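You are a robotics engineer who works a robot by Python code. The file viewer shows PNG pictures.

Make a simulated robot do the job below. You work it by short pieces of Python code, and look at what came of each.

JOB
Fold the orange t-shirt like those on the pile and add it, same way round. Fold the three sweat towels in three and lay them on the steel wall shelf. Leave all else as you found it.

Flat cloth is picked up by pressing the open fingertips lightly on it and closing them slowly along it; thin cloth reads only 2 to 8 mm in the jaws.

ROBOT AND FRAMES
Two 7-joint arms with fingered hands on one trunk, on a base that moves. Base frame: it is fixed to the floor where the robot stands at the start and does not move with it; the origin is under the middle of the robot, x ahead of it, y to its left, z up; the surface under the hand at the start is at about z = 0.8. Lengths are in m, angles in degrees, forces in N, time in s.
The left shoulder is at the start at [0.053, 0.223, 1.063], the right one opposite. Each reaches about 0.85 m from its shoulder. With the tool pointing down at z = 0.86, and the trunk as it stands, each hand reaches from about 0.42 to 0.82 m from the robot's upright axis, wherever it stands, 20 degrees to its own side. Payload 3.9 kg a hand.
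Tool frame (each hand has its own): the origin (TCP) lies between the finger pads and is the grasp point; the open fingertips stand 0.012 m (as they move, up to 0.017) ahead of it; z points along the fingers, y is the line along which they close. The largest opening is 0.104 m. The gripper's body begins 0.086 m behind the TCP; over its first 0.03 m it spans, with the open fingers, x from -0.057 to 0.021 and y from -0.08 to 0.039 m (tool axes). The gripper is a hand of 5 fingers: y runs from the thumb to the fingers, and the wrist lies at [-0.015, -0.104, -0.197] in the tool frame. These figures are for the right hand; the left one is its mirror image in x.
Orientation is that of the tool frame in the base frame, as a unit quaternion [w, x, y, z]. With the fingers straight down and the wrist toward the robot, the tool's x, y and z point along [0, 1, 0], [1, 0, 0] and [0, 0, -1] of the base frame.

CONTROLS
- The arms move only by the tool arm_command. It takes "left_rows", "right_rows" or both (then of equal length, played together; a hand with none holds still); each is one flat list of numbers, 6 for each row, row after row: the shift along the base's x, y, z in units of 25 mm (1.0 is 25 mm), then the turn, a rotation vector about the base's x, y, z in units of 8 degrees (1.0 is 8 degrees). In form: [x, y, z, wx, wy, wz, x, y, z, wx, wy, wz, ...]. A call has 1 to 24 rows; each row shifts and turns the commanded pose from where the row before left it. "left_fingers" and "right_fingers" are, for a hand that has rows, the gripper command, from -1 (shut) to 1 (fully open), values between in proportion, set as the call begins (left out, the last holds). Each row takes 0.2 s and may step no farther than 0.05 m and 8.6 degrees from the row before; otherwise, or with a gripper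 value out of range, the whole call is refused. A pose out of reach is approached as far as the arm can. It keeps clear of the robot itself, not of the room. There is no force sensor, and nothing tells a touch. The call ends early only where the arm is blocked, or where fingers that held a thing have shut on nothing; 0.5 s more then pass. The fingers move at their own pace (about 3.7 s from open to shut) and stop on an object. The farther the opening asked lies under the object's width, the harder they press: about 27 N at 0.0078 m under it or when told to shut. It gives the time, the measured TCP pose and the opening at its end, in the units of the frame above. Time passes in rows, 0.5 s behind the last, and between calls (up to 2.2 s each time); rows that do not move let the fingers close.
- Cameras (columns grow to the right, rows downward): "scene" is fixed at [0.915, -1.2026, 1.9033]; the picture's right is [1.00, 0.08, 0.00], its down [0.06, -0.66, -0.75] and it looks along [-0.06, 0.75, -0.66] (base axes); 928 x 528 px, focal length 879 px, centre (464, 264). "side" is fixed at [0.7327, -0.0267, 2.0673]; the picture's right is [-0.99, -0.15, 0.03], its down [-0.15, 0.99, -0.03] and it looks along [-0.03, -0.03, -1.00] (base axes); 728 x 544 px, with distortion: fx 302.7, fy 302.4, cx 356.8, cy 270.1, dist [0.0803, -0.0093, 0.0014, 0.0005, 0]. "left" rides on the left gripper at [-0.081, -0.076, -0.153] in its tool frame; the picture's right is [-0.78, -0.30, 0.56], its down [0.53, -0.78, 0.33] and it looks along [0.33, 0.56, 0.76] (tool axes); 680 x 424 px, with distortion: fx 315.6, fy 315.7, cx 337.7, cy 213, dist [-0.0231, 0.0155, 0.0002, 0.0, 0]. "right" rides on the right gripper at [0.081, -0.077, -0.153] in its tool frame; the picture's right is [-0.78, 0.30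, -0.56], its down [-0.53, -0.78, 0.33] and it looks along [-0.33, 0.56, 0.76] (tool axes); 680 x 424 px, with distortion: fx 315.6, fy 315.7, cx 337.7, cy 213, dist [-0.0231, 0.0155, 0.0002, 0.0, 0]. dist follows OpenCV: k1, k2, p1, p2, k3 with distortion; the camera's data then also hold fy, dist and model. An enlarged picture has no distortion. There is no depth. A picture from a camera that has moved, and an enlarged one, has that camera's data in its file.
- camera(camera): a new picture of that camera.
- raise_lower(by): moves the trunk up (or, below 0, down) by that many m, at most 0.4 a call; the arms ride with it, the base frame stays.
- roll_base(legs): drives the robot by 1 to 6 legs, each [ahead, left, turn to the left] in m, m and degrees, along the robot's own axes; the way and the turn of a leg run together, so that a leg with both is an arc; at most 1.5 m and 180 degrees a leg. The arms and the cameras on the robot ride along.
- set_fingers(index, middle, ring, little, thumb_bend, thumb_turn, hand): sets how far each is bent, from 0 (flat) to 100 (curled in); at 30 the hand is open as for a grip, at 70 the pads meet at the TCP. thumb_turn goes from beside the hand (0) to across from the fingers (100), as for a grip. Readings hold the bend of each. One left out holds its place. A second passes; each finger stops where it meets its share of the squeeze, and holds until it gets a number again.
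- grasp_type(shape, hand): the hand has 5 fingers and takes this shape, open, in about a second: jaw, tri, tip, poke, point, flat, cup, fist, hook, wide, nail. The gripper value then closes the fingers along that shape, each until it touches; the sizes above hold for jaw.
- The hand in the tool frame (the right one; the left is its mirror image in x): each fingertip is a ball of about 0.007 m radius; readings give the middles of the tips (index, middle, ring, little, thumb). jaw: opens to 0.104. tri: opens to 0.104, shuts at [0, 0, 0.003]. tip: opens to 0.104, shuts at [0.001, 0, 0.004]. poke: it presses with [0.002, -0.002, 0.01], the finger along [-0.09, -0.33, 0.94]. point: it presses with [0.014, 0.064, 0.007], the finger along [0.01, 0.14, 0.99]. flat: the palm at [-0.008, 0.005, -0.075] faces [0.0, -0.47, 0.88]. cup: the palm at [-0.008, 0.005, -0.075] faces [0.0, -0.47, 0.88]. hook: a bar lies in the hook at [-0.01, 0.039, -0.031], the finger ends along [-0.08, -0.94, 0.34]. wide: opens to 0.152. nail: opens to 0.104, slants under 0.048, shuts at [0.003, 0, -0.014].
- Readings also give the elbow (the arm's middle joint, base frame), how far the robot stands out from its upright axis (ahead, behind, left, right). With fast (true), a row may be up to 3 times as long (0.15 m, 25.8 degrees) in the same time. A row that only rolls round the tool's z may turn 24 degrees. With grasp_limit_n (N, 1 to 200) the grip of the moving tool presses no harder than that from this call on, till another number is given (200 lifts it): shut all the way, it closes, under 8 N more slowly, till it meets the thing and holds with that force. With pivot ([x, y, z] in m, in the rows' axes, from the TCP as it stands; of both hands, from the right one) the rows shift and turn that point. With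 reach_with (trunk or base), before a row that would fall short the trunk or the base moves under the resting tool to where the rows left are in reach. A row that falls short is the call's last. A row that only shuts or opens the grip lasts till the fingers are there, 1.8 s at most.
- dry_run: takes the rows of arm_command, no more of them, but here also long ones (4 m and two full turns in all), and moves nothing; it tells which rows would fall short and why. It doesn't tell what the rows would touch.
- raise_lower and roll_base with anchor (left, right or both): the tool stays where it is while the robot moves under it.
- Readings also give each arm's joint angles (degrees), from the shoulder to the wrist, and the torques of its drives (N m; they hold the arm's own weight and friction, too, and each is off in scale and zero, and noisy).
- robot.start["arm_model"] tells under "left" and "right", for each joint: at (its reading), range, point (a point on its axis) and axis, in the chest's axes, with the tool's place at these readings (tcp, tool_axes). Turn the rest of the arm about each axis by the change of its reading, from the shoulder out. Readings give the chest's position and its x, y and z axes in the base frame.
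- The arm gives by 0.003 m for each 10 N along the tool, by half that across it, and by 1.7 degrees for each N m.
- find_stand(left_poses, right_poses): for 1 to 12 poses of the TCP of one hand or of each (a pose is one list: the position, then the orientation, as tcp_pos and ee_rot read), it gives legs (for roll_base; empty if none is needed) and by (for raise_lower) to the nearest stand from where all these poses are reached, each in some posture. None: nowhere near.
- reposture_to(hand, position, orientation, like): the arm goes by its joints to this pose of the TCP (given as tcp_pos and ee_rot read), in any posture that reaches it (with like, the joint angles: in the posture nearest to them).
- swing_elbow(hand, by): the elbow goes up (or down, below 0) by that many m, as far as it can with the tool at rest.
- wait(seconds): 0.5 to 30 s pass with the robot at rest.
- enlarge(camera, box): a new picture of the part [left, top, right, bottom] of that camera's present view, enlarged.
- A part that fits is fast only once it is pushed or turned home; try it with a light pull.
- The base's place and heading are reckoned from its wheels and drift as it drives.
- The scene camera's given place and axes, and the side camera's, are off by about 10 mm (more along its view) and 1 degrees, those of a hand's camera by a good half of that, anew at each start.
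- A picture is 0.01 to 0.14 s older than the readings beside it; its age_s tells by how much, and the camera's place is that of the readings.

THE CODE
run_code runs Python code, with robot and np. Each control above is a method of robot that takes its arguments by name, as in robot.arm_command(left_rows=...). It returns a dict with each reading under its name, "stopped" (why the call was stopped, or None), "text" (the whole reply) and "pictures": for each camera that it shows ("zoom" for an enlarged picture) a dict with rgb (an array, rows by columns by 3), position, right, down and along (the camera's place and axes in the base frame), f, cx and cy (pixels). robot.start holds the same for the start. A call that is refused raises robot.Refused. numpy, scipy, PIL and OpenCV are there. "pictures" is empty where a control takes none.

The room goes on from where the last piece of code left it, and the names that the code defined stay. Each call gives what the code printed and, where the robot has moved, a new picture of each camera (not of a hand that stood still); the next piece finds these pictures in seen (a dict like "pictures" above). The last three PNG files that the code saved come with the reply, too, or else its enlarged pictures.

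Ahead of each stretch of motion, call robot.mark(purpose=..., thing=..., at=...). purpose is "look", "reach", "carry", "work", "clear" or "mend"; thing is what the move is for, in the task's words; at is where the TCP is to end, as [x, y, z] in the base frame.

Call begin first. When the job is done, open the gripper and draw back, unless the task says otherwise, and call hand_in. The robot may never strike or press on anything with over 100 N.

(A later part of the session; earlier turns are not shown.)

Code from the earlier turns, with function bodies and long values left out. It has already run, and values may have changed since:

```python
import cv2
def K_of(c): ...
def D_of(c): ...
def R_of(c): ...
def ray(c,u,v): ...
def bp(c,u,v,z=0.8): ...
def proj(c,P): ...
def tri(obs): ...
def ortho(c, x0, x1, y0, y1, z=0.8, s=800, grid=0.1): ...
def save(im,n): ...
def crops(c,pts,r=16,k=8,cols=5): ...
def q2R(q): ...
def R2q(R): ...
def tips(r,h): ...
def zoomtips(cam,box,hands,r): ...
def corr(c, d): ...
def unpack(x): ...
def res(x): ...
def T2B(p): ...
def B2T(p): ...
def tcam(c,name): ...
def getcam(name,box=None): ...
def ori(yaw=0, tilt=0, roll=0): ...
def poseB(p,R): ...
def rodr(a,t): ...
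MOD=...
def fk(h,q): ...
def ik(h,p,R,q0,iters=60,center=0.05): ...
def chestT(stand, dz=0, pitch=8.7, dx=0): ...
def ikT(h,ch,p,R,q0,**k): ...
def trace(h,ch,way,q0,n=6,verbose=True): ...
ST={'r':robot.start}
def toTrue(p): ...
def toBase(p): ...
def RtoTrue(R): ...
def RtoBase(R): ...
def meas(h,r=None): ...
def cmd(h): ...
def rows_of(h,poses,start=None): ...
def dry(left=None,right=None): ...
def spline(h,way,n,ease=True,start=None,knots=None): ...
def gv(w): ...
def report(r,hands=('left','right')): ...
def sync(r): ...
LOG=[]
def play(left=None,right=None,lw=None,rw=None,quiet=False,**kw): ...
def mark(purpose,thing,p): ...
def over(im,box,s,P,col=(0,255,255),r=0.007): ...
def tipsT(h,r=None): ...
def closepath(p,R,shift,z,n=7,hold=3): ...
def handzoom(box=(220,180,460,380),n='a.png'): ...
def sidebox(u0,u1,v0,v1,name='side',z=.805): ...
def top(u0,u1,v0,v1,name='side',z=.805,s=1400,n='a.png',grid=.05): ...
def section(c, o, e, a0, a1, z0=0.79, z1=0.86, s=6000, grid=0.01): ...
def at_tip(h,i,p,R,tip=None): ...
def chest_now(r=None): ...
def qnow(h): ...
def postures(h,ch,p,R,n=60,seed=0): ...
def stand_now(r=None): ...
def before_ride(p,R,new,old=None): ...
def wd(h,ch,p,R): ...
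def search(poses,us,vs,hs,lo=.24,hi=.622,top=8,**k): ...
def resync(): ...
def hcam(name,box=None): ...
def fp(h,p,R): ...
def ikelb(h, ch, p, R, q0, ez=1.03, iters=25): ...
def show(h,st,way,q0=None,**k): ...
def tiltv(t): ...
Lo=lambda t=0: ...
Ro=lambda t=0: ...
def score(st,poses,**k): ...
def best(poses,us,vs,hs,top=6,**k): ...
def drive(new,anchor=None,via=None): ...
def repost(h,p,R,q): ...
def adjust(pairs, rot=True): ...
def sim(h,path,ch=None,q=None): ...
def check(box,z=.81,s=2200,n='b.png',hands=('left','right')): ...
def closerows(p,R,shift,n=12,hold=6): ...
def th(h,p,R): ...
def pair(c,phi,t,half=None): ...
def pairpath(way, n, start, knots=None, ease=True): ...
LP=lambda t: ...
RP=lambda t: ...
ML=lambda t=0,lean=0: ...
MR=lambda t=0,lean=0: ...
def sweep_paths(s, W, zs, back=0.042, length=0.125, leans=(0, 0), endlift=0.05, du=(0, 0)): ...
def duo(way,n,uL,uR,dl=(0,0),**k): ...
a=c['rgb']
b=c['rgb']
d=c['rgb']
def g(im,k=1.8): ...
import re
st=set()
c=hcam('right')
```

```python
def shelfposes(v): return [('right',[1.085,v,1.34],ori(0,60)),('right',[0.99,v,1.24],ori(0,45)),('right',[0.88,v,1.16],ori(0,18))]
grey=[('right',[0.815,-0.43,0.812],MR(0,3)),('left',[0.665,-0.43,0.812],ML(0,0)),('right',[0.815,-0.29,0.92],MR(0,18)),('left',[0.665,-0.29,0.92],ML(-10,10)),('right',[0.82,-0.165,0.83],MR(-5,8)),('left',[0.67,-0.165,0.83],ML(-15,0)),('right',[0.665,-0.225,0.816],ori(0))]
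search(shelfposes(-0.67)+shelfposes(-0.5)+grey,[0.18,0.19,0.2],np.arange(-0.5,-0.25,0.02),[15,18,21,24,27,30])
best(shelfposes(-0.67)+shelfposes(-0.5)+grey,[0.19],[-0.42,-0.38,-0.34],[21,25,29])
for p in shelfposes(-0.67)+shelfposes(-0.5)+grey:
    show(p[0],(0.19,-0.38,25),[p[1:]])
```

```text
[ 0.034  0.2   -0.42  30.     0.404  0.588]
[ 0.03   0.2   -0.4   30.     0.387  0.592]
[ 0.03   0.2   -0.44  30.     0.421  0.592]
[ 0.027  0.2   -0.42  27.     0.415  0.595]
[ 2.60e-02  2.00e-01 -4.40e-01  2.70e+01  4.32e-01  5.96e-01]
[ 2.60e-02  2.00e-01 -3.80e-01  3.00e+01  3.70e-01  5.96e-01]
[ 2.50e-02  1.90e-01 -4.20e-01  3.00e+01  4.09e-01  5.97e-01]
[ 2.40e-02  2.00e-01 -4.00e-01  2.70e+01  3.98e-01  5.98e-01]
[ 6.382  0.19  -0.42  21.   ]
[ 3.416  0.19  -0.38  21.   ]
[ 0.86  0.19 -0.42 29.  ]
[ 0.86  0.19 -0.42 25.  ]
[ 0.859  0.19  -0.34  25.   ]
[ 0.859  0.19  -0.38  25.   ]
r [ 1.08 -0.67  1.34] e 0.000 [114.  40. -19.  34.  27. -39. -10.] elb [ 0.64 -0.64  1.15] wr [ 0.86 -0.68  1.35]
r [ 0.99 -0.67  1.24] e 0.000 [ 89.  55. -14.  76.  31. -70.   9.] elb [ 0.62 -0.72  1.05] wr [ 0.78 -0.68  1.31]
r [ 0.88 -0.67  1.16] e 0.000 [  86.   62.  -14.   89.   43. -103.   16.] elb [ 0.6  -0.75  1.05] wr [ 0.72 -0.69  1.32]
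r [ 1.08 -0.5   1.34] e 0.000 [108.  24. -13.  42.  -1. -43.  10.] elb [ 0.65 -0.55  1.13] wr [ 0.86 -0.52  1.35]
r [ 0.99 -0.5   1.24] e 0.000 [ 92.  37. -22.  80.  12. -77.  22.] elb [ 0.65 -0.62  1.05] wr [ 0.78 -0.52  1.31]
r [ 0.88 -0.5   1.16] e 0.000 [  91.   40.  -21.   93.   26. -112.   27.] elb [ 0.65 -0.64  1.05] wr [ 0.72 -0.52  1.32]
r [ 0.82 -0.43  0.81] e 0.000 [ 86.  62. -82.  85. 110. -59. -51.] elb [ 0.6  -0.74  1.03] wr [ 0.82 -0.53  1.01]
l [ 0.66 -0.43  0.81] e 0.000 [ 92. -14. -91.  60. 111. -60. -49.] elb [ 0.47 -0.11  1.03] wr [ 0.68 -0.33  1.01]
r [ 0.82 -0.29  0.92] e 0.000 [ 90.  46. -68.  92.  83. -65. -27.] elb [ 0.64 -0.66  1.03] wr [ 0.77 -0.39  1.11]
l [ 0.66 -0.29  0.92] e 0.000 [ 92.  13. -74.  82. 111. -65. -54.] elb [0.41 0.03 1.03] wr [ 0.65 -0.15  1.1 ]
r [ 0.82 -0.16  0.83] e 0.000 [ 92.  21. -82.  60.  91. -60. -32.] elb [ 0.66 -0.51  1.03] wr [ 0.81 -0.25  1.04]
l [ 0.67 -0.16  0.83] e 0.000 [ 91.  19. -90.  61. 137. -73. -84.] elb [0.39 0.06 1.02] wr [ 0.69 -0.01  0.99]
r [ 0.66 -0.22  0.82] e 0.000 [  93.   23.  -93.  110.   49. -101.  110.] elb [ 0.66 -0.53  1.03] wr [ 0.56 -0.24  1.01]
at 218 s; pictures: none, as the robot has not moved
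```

```python
S1=(0.185,-0.35,27)
Rg=ori(-5,0)
pg=np.array([0.411,-0.318,0.8125])
Lp=spline('left',[([0.41,-0.19,0.935],ori(-85)),([0.42,-0.08,0.93],ori(-90))],9)
Rp=spline('right',[([0.50,-0.40,0.915],ori(45)),([0.425,-0.335,0.875],ori(2)),(pg+[0,0,0.033],Rg)],14)
q=sim('right',Rp);sim('left',Lp)
Lp=Lp+[Lp[-1]]*(len(Rp)-len(Lp))
d=dry(Lp,Rp)
lift=spline('right',[(pg,Rg),([0.47,-0.322,0.92],ori(-5,8)),([0.50,-0.34,1.02],ori(-5,20)),([0.47,-0.47,1.2],ori(-20,45))],20,start=Rp[-1])
q2=sim('right',lift,q=q)
for v in(-0.34,-0.51,-0.68):
    show('right',S1,[([1.085,v,1.32],ori(0,62)),([0.99,v,1.24],ori(0,45)),([0.89,v,1.16],ori(0,25))])
```

```text
right end q [102.  18. -97. 124.  55. -98. 112.] max err 0.000 end elb [ 0.37 -0.62  1.08] lowest elb [ 0.32 -0.74  1.07]
left end q [ 90.  65. -67. 106. 119. -81. -49.] max err 0.000 end elb [0.2  0.19 1.05] lowest elb [0.2  0.19 1.05]
every row is in reach
left fingertips at the last pose, as now bent (base frame): [[0.447, -0.053, 0.926], [0.464, -0.05, 0.926], [0.481, -0.049, 0.931], [0.496, -0.048, 0.943], [0.445, 0.003, 0.928]]
right fingertips at the last pose, as now bent (base frame): [[0.499, -0.255, 0.841], [0.501, -0.272, 0.841], [0.501, -0.289, 0.845], [0.504, -0.304, 0.857], [0.445, -0.264, 0.843]]
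right end q [ 144.   36.  -91.  127.   53. -111.   94.] max err 0.000 end elb [ 0.26 -0.71  1.26] lowest elb [ 0.38 -0.61  1.06]
r [ 1.08 -0.34  1.32] e 0.000 [107.  13. -14.  36. -22. -40.  27.] elb [ 0.64 -0.44  1.13] wr [ 0.86 -0.36  1.32]
r [ 0.99 -0.34  1.24] e 0.000 [ 91.   9.  -3.  72. -18. -75.  12.] elb [ 0.64 -0.42  1.04] wr [ 0.78 -0.35  1.31]
r [ 0.89 -0.34  1.16] e 0.000 [ 88. -14.  20.  90. -42. -96. -10.] elb [ 0.58 -0.31  1.02] wr [ 0.71 -0.35  1.29]
r [ 1.08 -0.51  1.32] e 0.000 [102.  32. -12.  50.   5. -43.   8.] elb [ 0.66 -0.55  1.1 ] wr [ 0.86 -0.52  1.32]
r [ 0.99 -0.51  1.24] e 0.000 [ 88.  36.  -6.  81.   9. -78.  10.] elb [ 0.66 -0.57  1.03] wr [ 0.78 -0.52  1.31]
r [ 0.89 -0.51  1.16] e 0.000 [  84.   49.  -16.   98.   29. -105.   26.] elb [ 0.64 -0.64  1.03] wr [ 0.71 -0.53  1.29]
r [ 1.08 -0.68  1.32] e 0.000 [111.  47. -19.  36.  36. -36. -17.] elb [ 0.63 -0.64  1.13] wr [ 0.86 -0.69  1.32]
r [ 0.99 -0.68  1.24] e 0.000 [ 87.  52.   2.  72.  27. -72.  -5.] elb [ 0.63 -0.66  1.04] wr [ 0.78 -0.69  1.31]
r [ 0.89 -0.68  1.16] e 0.000 [ 73.  68.  -0.  90.  44. -94.  11.] elb [ 0.58 -0.74  1.03] wr [ 0.71 -0.69  1.29]
at 218 s; pictures: scene, side
```

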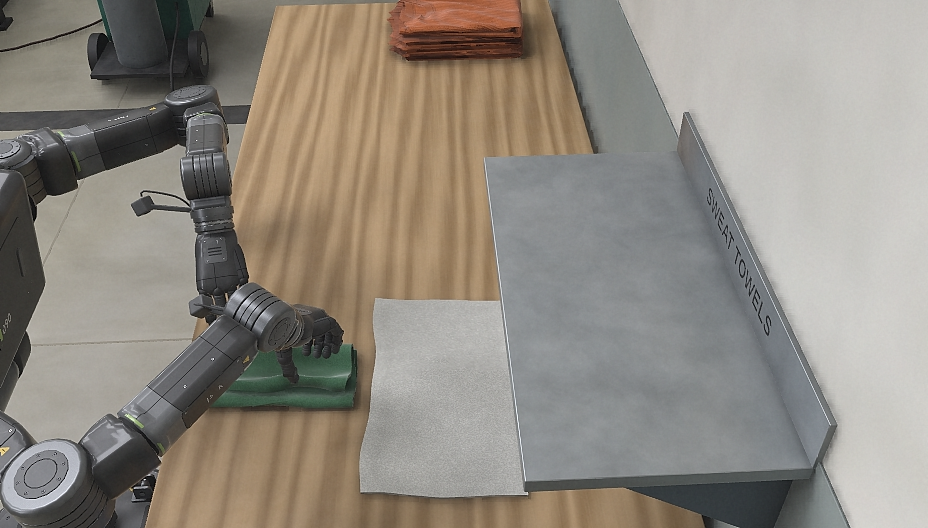

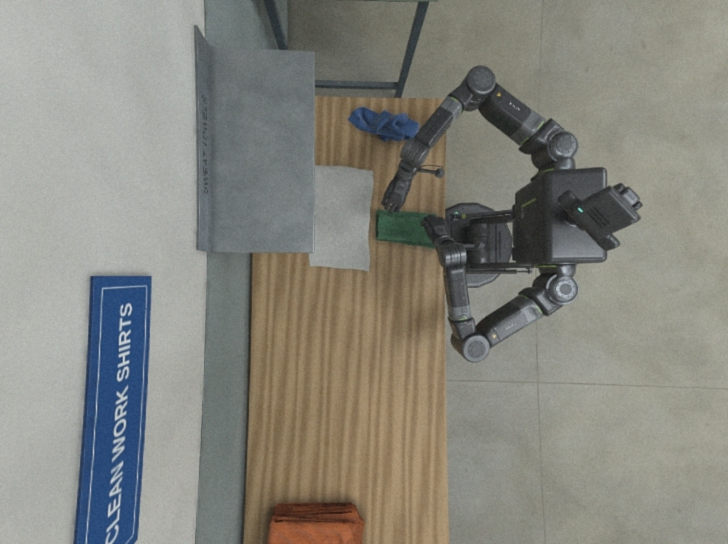

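```python
mark('reach','green sweat towel',Rp[-1][0])
r=play(Lp,Rp,rw=0.055)
check((0.32,0.64,-0.45,-0.2),z=0.812,s=2400,n='c.png',hands=('right',))
print(tipsT('right').round(4))
```

```text
{"left joints allow a turn about the tool's z of": [140.0, -210.0], "right joints allow a turn about the tool's z of": [70.0, -260.0]}
t 221.5 stopped None base [0.0625, -0.3177, 8.8] chest [0.0769, -0.3167, 1.0695]
l tcp [ 0.4209 -0.0788  0.9303] dev mm [0.9 1.2 0.3] ang [-0.1 -0.3 -0.1] w 0.0382 tipz [0.9259 0.9267 0.9305 0.9427 0.9276] elb [0.2  0.2  1.05] 
   q [90.4, 64.4, -67.7, 106.2, 118.4, -80.4, -48.7] tq [10.41, 1.8, 10.02, 0.52, 0.55, 0.5, 0.04]
r tcp [ 0.4112 -0.3167  0.845 ] dev mm [ 0.2  1.3 -0.5] ang [-0.1  0.3 -0.1] w 0.0538 tipz [0.8409 0.8404 0.8451 0.8572 0.842 ] elb [ 0.37 -0.62  1.07] 
   q [100.6, 18.3, -95.9, 124.0, 54.3, -98.4, 110.9] tq [14.87, 1.51, 7.04, -0.55, -0.87, -0.41, -0.25]
[[ 0.4464 -0.3136  0.8409]
 [ 0.4449 -0.3303  0.8404]
 [ 0.4435 -0.3477  0.8451]
 [ 0.4437 -0.363   0.8572]
 [ 0.3755 -0.3136  0.842 ]]
at 222 s; pictures: scene, right, left, side, c.png
```

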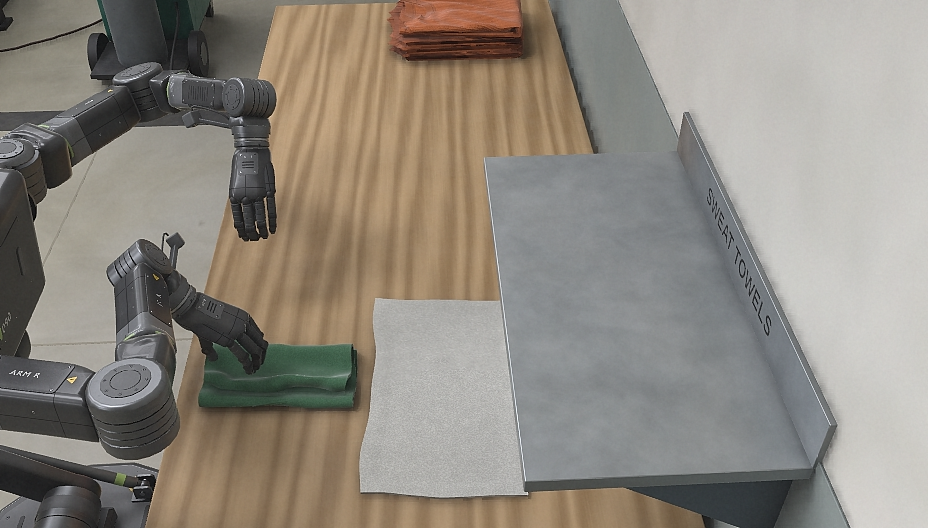

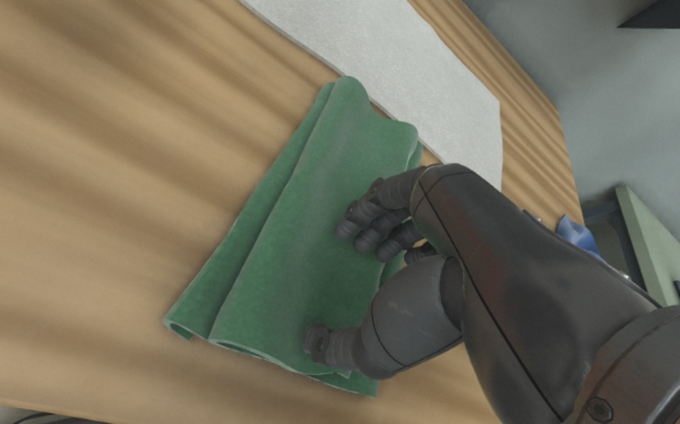

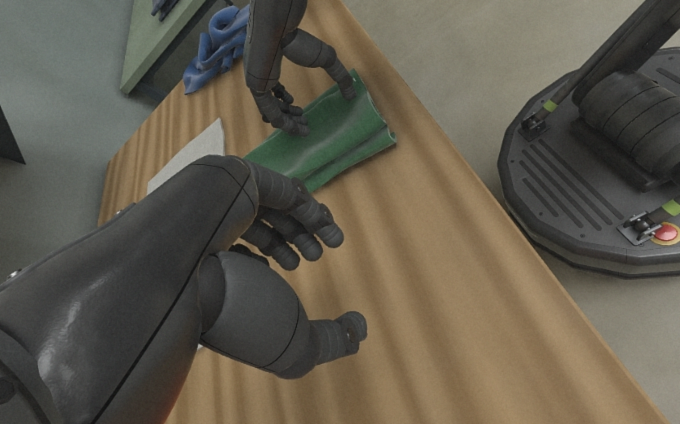

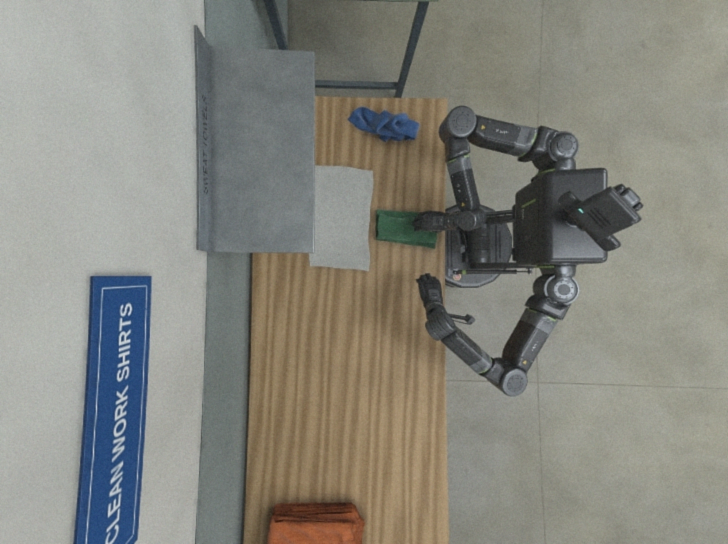

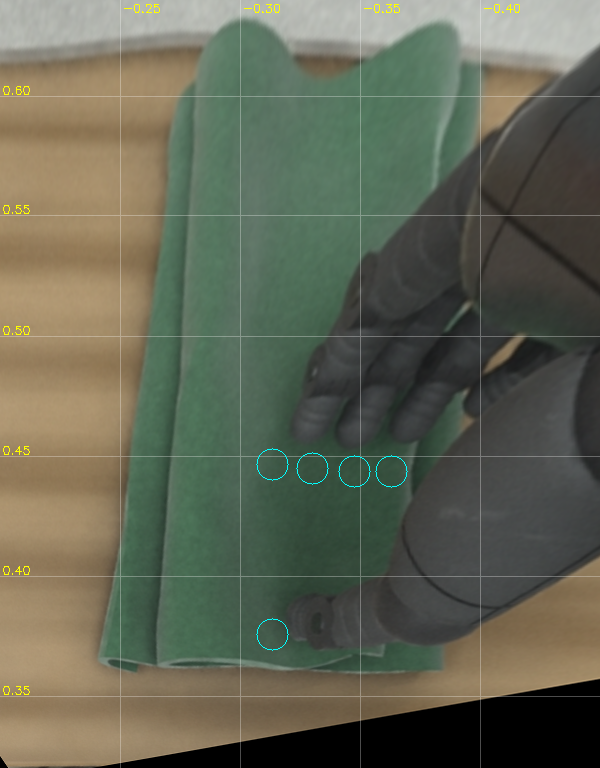

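```python
pg=np.array([0.411,-0.314,0.8125])
mark('reach','green sweat towel',pg)
r=play(right=spline('right',[(pg,Rg)],4))
handzoom()
```

```text
{"right joints allow a turn about the tool's z of": [70.0, -260.0]}
t 222.8 stopped None base [0.0625, -0.3177, 8.8] chest [0.0756, -0.3173, 1.0698]
r tcp [ 0.4121 -0.313   0.8185] dev mm [1.1 1.  6. ] ang [-0.1 -0.2 -0.2] w 0.0546 tipz [0.8145 0.8148 0.8189 0.831  0.8156] elb [ 0.37 -0.61  1.06] 
   q [98.1, 17.1, -99.3, 122.6, 50.2, -96.9, 112.5] tq [11.28, -0.25, 4.24, -0.99, 0.49, 0.91, -0.24]
at 223 s; pictures: scene, right, side, a.png
```

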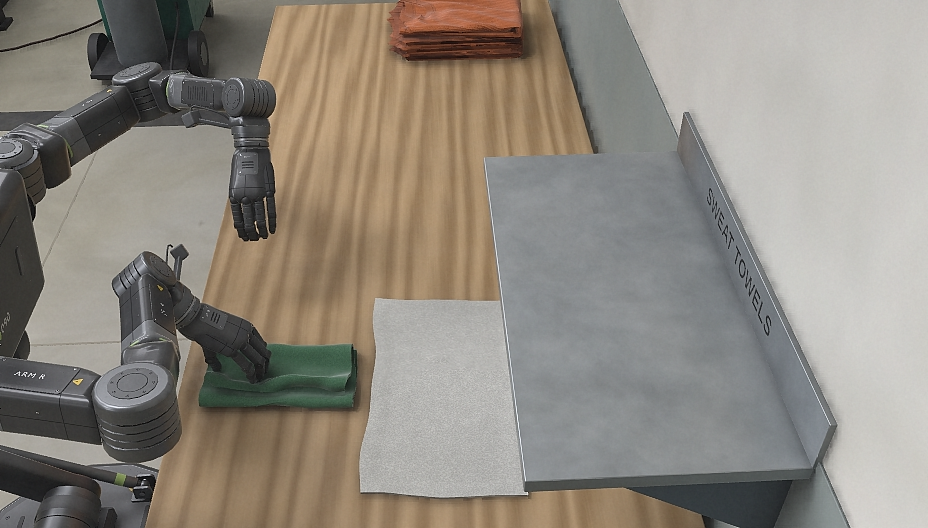

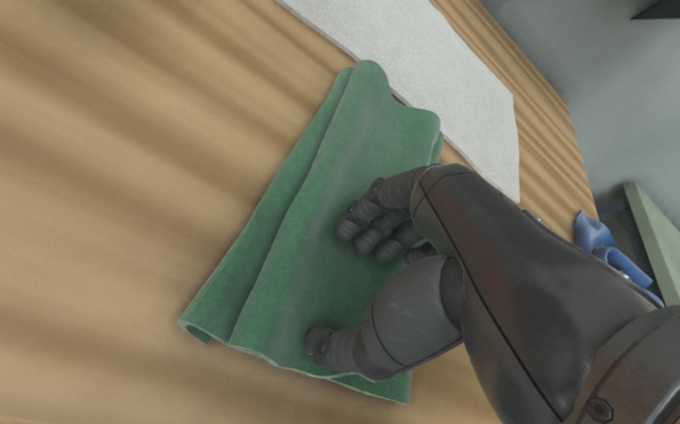

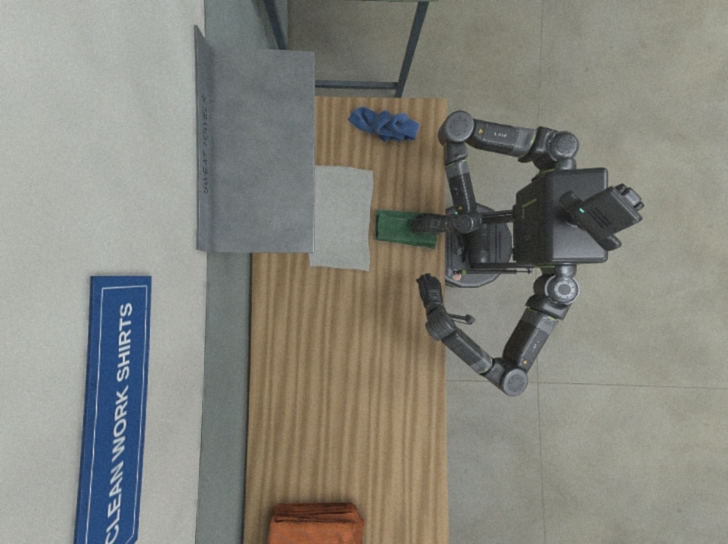

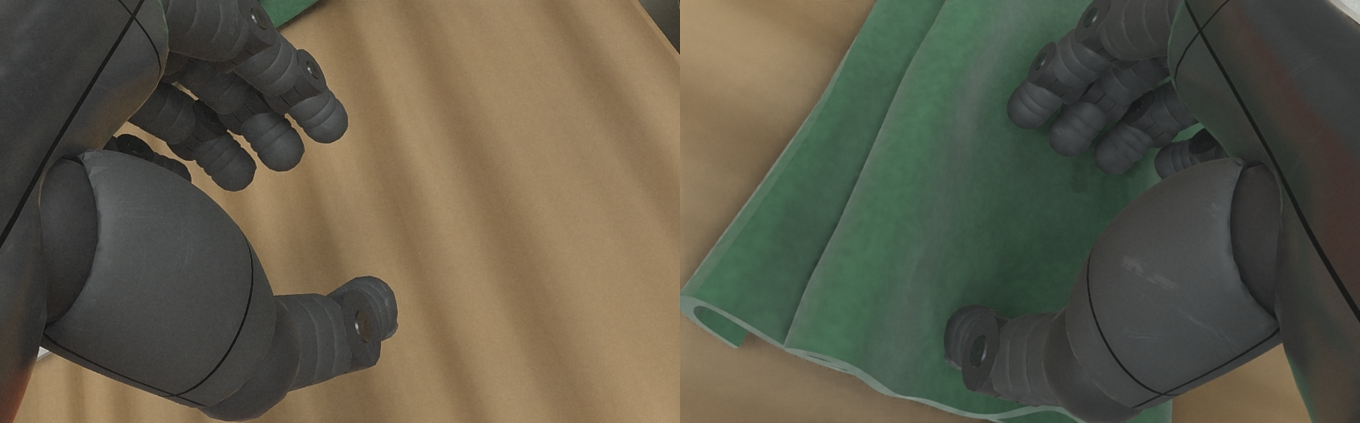

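```python
pg=np.array([0.411,-0.314,0.815])
sh=Rg.apply([0,0.016,0])
mark('work','green sweat towel',pg+sh)
r=play(right=closerows(pg,Rg,sh),rw=0.0,grasp_limit_n=7.5)
print(r['right_fingertips'],r['right_bend'])
c=hcam('right',(220,180,460,380));a=c['rgb']
c=hcam('left',(270,60,410,170));b=c['rgb']
save(np.clip(np.hstack([a,b])*1.4,0,255).astype(np.uint8),'a.png')
c=getcam('scene',[180,320,370,430]); save(c['rgb'],'b.png')
```

```text
{"right joints allow a turn about the tool's z of": [80.0, -260.0]}
t 226.6 stopped None base [0.0625, -0.3177, 8.8] chest [0.0758, -0.3167, 1.0696]
r tcp [ 0.4278 -0.313   0.8201] dev mm [0.8 2.3 5.1] ang [ 0.1  0.1 -0.1] w 0.0003 tipz [0.8164 0.8149 0.8203 0.8325 0.8166] elb [ 0.37 -0.62  1.06] 
   q [98.3, 18.1, -98.8, 120.2, 50.4, -94.7, 109.5] tq [11.56, 1.45, 3.67, -0.22, 0.48, 0.02, -0.32]
[[0.0055, 0.0029, 0.0037], [-0.0114, 0.0042, 0.0052], [-0.0272, 0.0001, -0.0002], [-0.0425, 0.002, -0.0125], [-0.0013, -0.0233, 0.0035]] [69.0, 70.0, 72.0, 72.0, 65.0, 100.0]
at 227 s; pictures: scene, right, side, a.png, b.png
```

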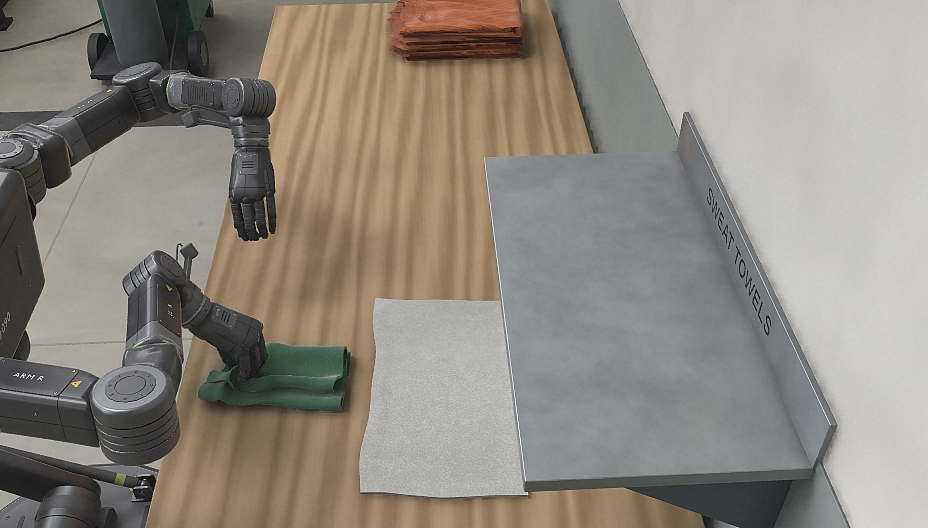

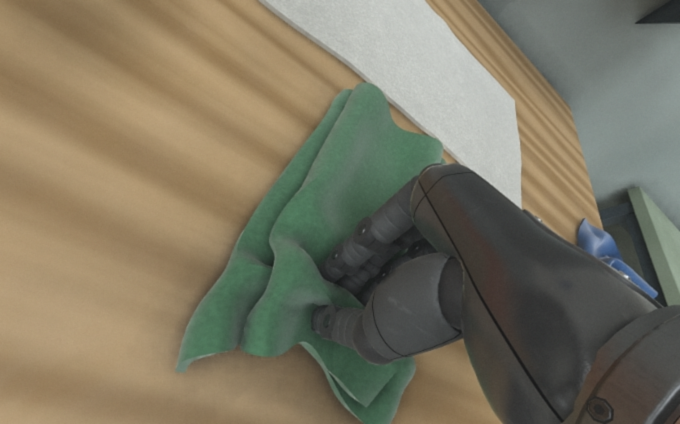

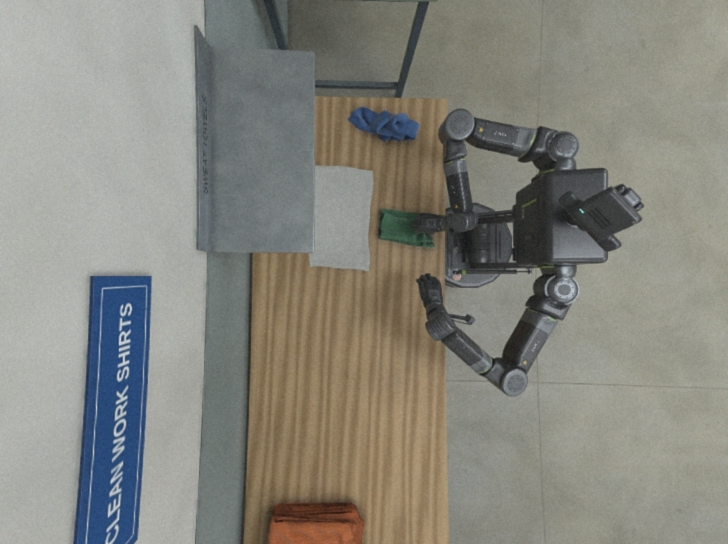

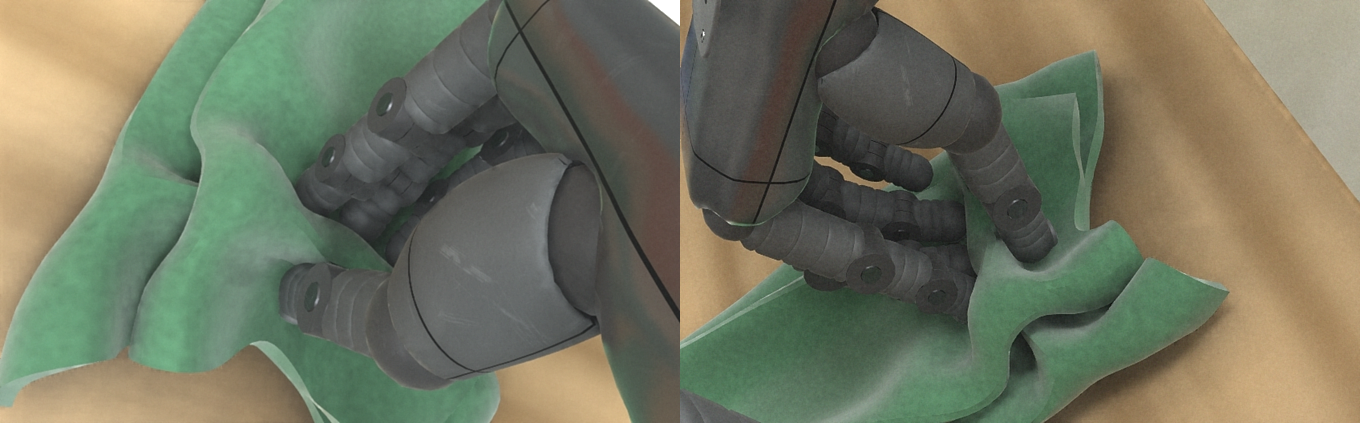

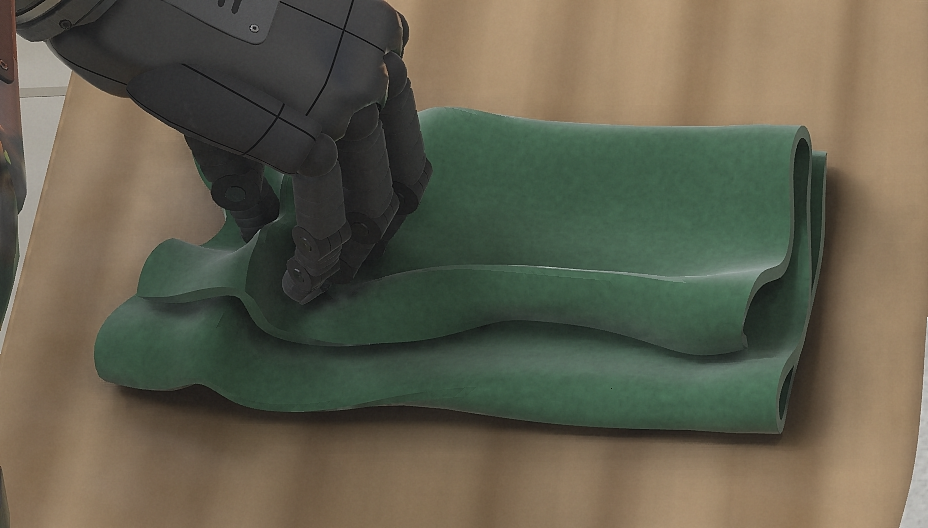

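```python
def after_ride(p,R,new,old=None):
    old=stand_now() if old is None else old
    return before_ride(p,R,old,np.array(new))
def simv(h,path,ch=None,q=None,every=4):
    ch=ch or chest_now();q=qnow(h) if q is None else q
    for i,(p,R) in enumerate(path):
        q,e,Ps=ikT(h,ch,p,R,q,iters=30,center=0.02)
        if i%every==0 or i==len(path)-1: print(i,h[0],np.round(p,3),'e %.3f'%e,np.degrees(q).round(0),'elb',Ps[3].round(2),'wr',Ps[5].round(2))
    return q
lift=spline('right',[([0.455,-0.317,0.885],ori(-5,4)),([0.52,-0.33,0.985],ori(-6,18)),([0.55,-0.42,1.10],ori(-12,38)),([0.53,-0.52,1.19],ori(-22,52))],20)
q=simv('right',lift)
pa,Ra=after_ride(*lift[-1],S1);print(pa,(Ra*ori(0).inv()).as_euler('ZYX',degrees=True))
print(after_ride(*cmd('left'),S1)[0])
way=spline('right',[([0.80,-0.47,1.36],ori(2,62)),([0.95,-0.5,1.37],ori(0,62)),([1.085,-0.51,1.33],ori(0,62))],16,start=(pa,Ra))
q=simv('right',way,chestT(S1),q)
way2=spline('right',[([0.99,-0.51,1.225],ori(0,45)),([0.89,-0.51,1.16],ori(0,22))],12,start=way[-1])
q=simv('right',way2,chestT(S1),q)
```

```text
0 r [ 0.432 -0.315  0.83 ] e 0.000 [ 99.  18. -98. 120.  51. -95. 109.] elb [ 0.37 -0.62  1.07] wr [ 0.32 -0.32  1.03]
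4 r [ 0.473 -0.319  0.914] e 0.000 [109.  19. -94. 117.  55. -96. 103.] elb [ 0.37 -0.62  1.12] wr [ 0.34 -0.32  1.1 ]
8 r [ 0.528 -0.338  1.006] e 0.000 [118.  21. -94. 114.  50. -95.  98.] elb [ 0.35 -0.64  1.17] wr [ 0.36 -0.33  1.15]
12 r [ 0.55  -0.415  1.095] e 0.000 [126.  32. -95. 119.  41. -97.  95.] elb [ 0.31 -0.69  1.2 ] wr [ 0.35 -0.39  1.19]
16 r [ 0.541 -0.484  1.161] e 0.000 [ 133.   40.  -96.  123.   36. -101.   92.] elb [ 0.28 -0.73  1.21] wr [ 0.33 -0.43  1.22]
19 r [ 0.53 -0.52  1.19] e 0.000 [ 136.   44.  -96.  125.   34. -103.   89.] elb [ 0.26 -0.75  1.21] wr [ 0.32 -0.45  1.23]
[ 0.75347274 -0.29906453  1.19      ] [ 4.17505776e+00 -5.20000000e+01 -9.14409471e-15]
[0.4606625  0.04729101 0.93      ]
0 r [ 0.754 -0.316  1.208] e 0.000 [ 138.   47.  -95.  126.   34. -102.   86.] elb [ 0.6  -0.64  1.21] wr [ 0.53 -0.35  1.24]
4 r [ 0.768 -0.412  1.311] e 0.000 [146.  60. -89. 121.  37. -91.  67.] elb [ 0.57 -0.71  1.19] wr [ 0.55 -0.44  1.32]
8 r [ 0.836 -0.483  1.365] e 0.000 [144.  65. -85. 106.  36. -76.  54.] elb [ 0.56 -0.73  1.17] wr [ 0.61 -0.5   1.37]
12 r [ 1.01  -0.506  1.36 ] e 0.000 [133.  55. -87.  69.  31. -49.  49.] elb [ 0.6  -0.68  1.18] wr [ 0.79 -0.52  1.36]
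15 r [ 1.085 -0.51   1.33 ] e 0.000 [127.  47. -86.  48.  32. -34.  46.] elb [ 0.62 -0.63  1.18] wr [ 0.86 -0.53  1.33]
0 r [ 1.076 -0.51   1.318] e 0.000 [126.  49. -86.  53.  31. -37.  47.] elb [ 0.62 -0.64  1.17] wr [ 0.85 -0.53  1.32]
4 r [ 1.01  -0.51   1.243] e 0.000 [125.  61. -85.  78.  37. -56.  50.] elb [ 0.6  -0.7   1.14] wr [ 0.79 -0.53  1.29]
8 r [ 0.929 -0.51   1.18 ] e 0.000 [127.  67. -84.  93.  50. -76.  47.] elb [ 0.58 -0.73  1.13] wr [ 0.74 -0.53  1.29]
11 r [ 0.89 -0.51  1.16] e 0.000 [128.  68. -82.  95.  58. -85.  47.] elb [ 0.58 -0.73  1.13] wr [ 0.72 -0.53  1.3 ]
at 227 s; pictures: none, as the robot has not moved
```

```python
lift=spline('right',[([0.455,-0.317,0.885],ori(-5,4)),([0.52,-0.33,0.985],ori(-6,18)),([0.545,-0.42,1.12],ori(-12,40)),([0.50,-0.55,1.26],ori(-24,58))],21)
simv('right',lift,every=10)
mark('carry','green sweat towel',lift[-1][0])
r=play(right=lift)
print(r['right_fingertips'])
p,R=meas('right');cs=getcam('scene');uv=proj(cs,np.array([p]))[0];print(uv)
c=getcam('scene',[int(uv[0]-130),int(uv[1]-60),int(uv[0]+130),int(uv[1]+130)]); save(c['rgb'],'b.png')
```

```text
0 r [ 0.433 -0.316  0.832] e 0.000 [100.  18. -98. 120.  51. -95. 109.] elb [ 0.37 -0.62  1.07] wr [ 0.32 -0.32  1.03]
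10 r [ 0.541 -0.38   1.071] e 0.000 [124.  27. -94. 117.  45. -97.  96.] elb [ 0.33 -0.67  1.19] wr [ 0.35 -0.36  1.18]
20 r [ 0.5  -0.55  1.26] e 0.000 [ 143.   48.  -93.  125.   35. -104.   82.] elb [ 0.23 -0.77  1.23] wr [ 0.29 -0.47  1.28]
{"right joints allow a turn about the tool's z of": [80.0, -250.0]}
t 231.2 stopped None base [0.0625, -0.3177, 8.8] chest [0.076, -0.3178, 1.0705]
r tcp [ 0.5002 -0.5492  1.2602] dev mm [0.2 0.8 0.2] ang [0.  0.3 0. ] w 0.0005 tipz [1.2614 1.2607 1.2604 1.2686 1.2429] elb [ 0.23 -0.76  1.22] 
   q [141.1, 47.7, -90.9, 125.5, 34.3, -104.8, 80.7] tq [11.36, -3.1, 5.82, -4.68, -1.39, 0.27, -0.27]
[[0.0055, 0.0039, 0.004], [-0.0111, 0.0042, 0.0058], [-0.0272, 0.0001, -0.0002], [-0.0425, 0.002, -0.0125], [-0.0021, -0.0193, 0.0019]]
[219.29185875 248.90754218]
at 231 s; pictures: scene, right, side, b.png
```

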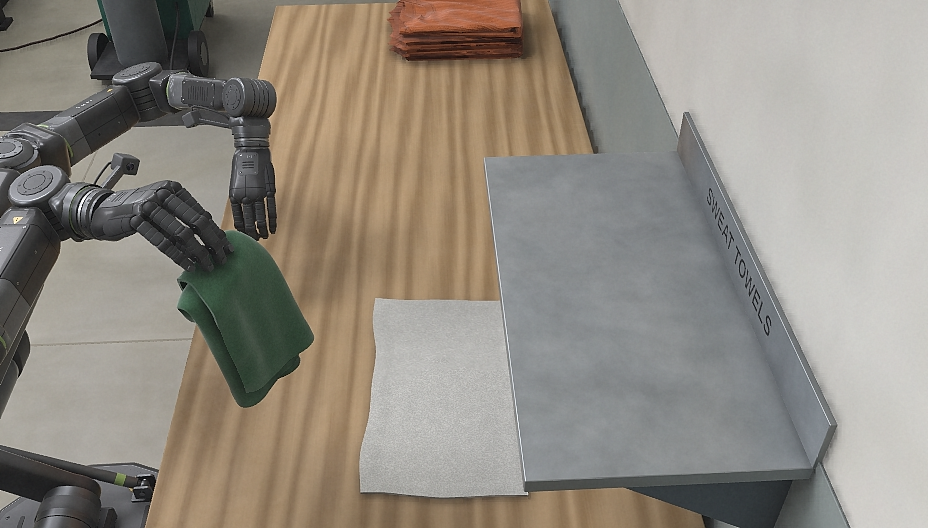

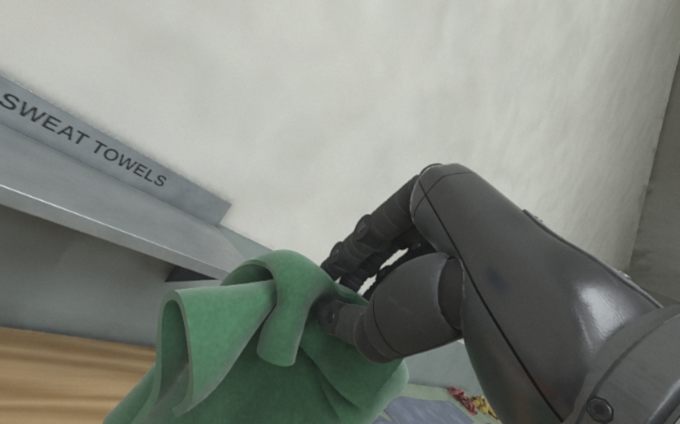

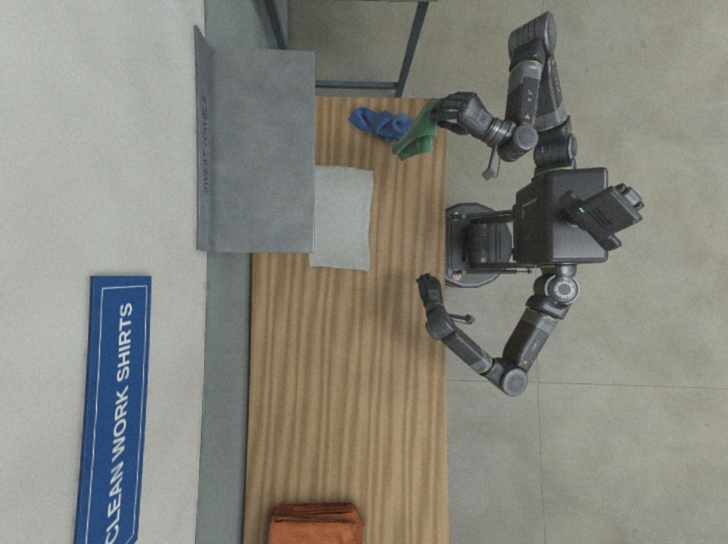

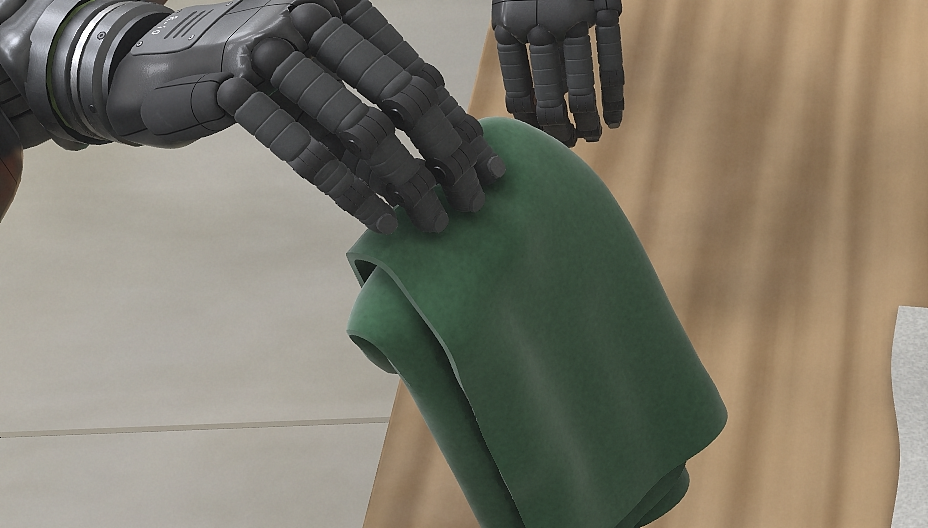

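```python
pa,Ra=after_ride(*cmd('right'),S1)
mark('carry','green sweat towel',pa)
r=drive(S1)
print(r['right_fingertips'])
p,R=meas('right');cs=getcam('scene');uv=proj(cs,np.array([p]))[0];print(uv)
c=getcam('scene',[int(uv[0]-160),int(uv[1]-50),int(uv[0]+160),int(uv[1]+190)]); save(c['rgb'],'b.png');CS=c
cs=getcam('side');uv=proj(cs,np.array([p]))[0];print(uv)
c=getcam('side',[int(uv[0]-70),int(uv[1]-50),int(uv[0]+70),int(uv[1]+70)]); save(c['rgb'],'c.png');CO=c
```

```text
legs [[ 0.175 -0.08  26.175]] stand [ 0.187 -0.356 27.125]
t 233.7 stopped None base [0.2557, -0.3319, 35.1] chest [0.2686, -0.32, 1.0704]
l tcp [0.4649 0.048  0.9299] dev mm [0. 0. 0.] ang [0. 0. 0.] w 0.0382 tipz [0.9255 0.9262 0.93   0.9422 0.9273] elb [0.14 0.2  1.05] 
   q [90.2, 64.4, -67.8, 106.0, 118.3, -80.3, -48.9] tq [10.84, 2.0, 10.25, 0.93, 0.63, 0.48, 0.11]
r tcp [ 0.7436 -0.3386  1.259 ] dev mm [0. 0. 0.] ang [0. 0. 0.] w 0.0005 tipz [1.2601 1.2599 1.2592 1.2674 1.241 ] elb [ 0.6  -0.65  1.22] 
   q [141.1, 47.6, -91.0, 125.5, 34.2, -104.8, 80.8] tq [12.53, -2.87, 7.07, -4.01, -1.18, 0.16, -0.19]
[[0.0055, 0.0039, 0.004], [-0.0105, 0.0038, 0.0043], [-0.0272, 0.0001, -0.0002], [-0.0425, 0.002, -0.0125], [-0.0009, -0.0192, 0.0034]]
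[429.84100375 142.03637074]
[340.43733644 194.89957747]
at 235 s; pictures: scene, right, left, side, b.png, c.png
```

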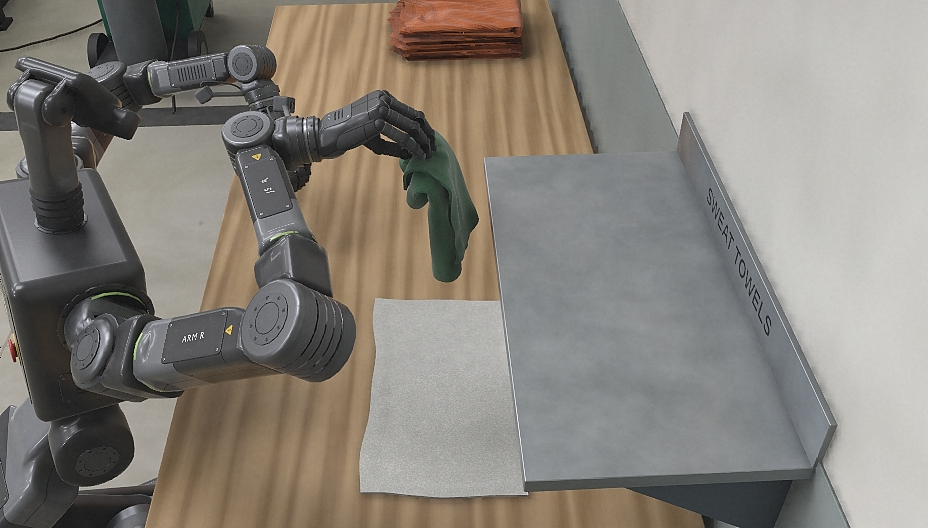

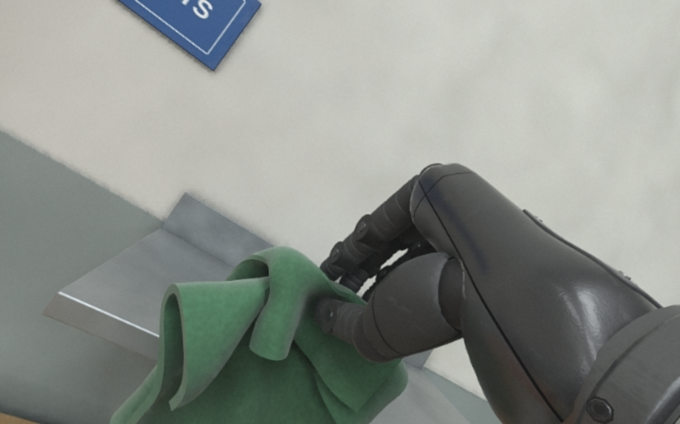

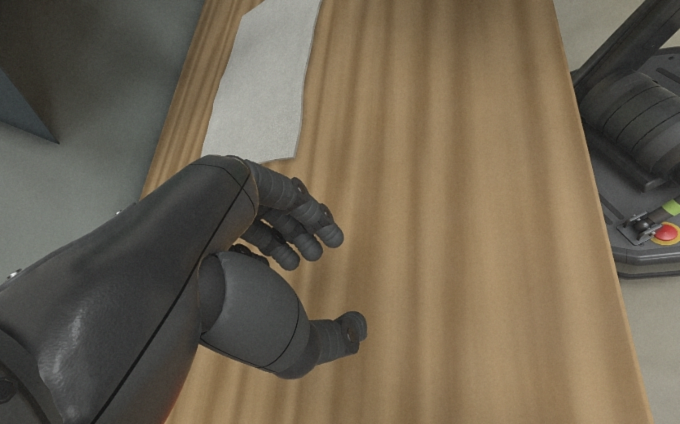

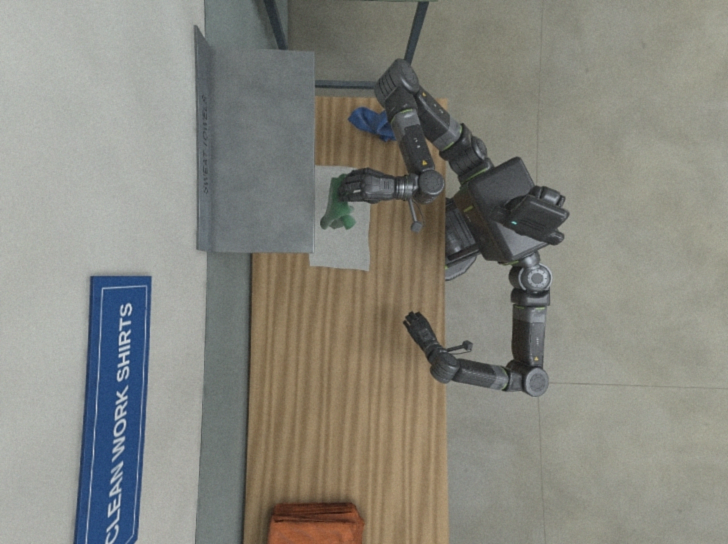

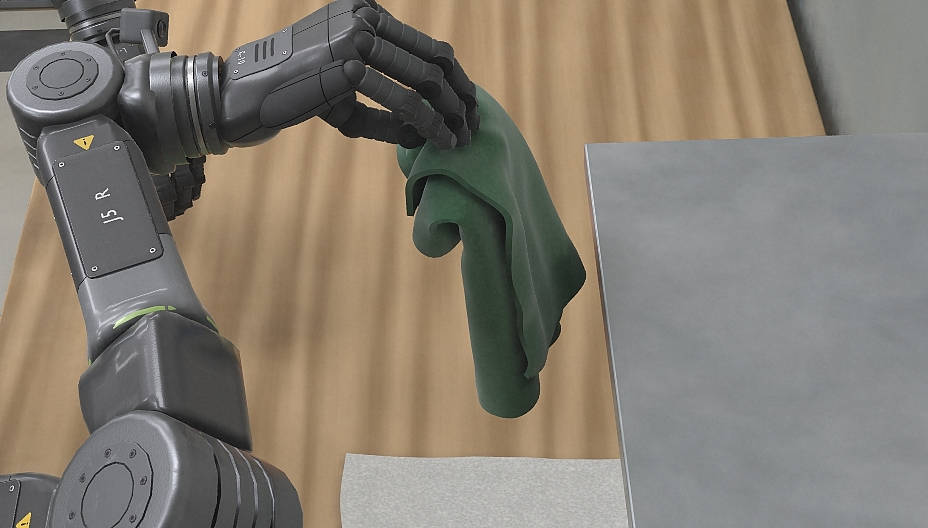

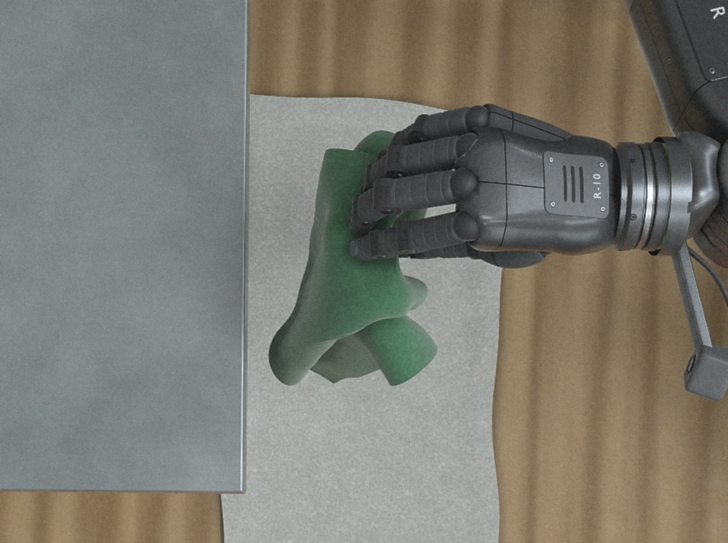

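```python
cl=hcam('left',(190,0,350,180));save(cl['rgb'],'a.png')
cr=hcam('right',(20,170,220,350));save(cr['rgb'],'b.png')
CL=hcam('left');CR=hcam('right')
print(bp(CL,295,157,0.802),bp(CL,241.5,16,0.802),bp(CR,57.5,291.5,1.138))
save(ortho(CL,0.55,0.95,-0.65,-0.1,z=0.802,s=1600,grid=0.05),'c.png')
# hanging bottom
print(tri([(CS,585,272),(CO,272,365)]), tri([(CS,510,417),(CO,378,140)]), tri([(CS,528,377),(CO,326,150)]))
```

```text
[ 0.64027407 -0.14851023  0.802     ] [ 0.87742994 -0.5906797   0.802     ] [ 0.83766438 -0.19950556  1.138     ]
(array([ 0.81703026, -0.28575164,  1.09216815]), [0.004680046934940904, 0.0046800469349409434]) (array([ 0.75177953, -0.44177593,  1.10202298]), [0.01239787806193648, 0.012397878061936507]) (array([ 0.77515861, -0.42760997,  1.12184338]), [0.0008917550198207179, 0.0008917550198206786])
at 237 s; pictures: a.png, b.png, c.png
```

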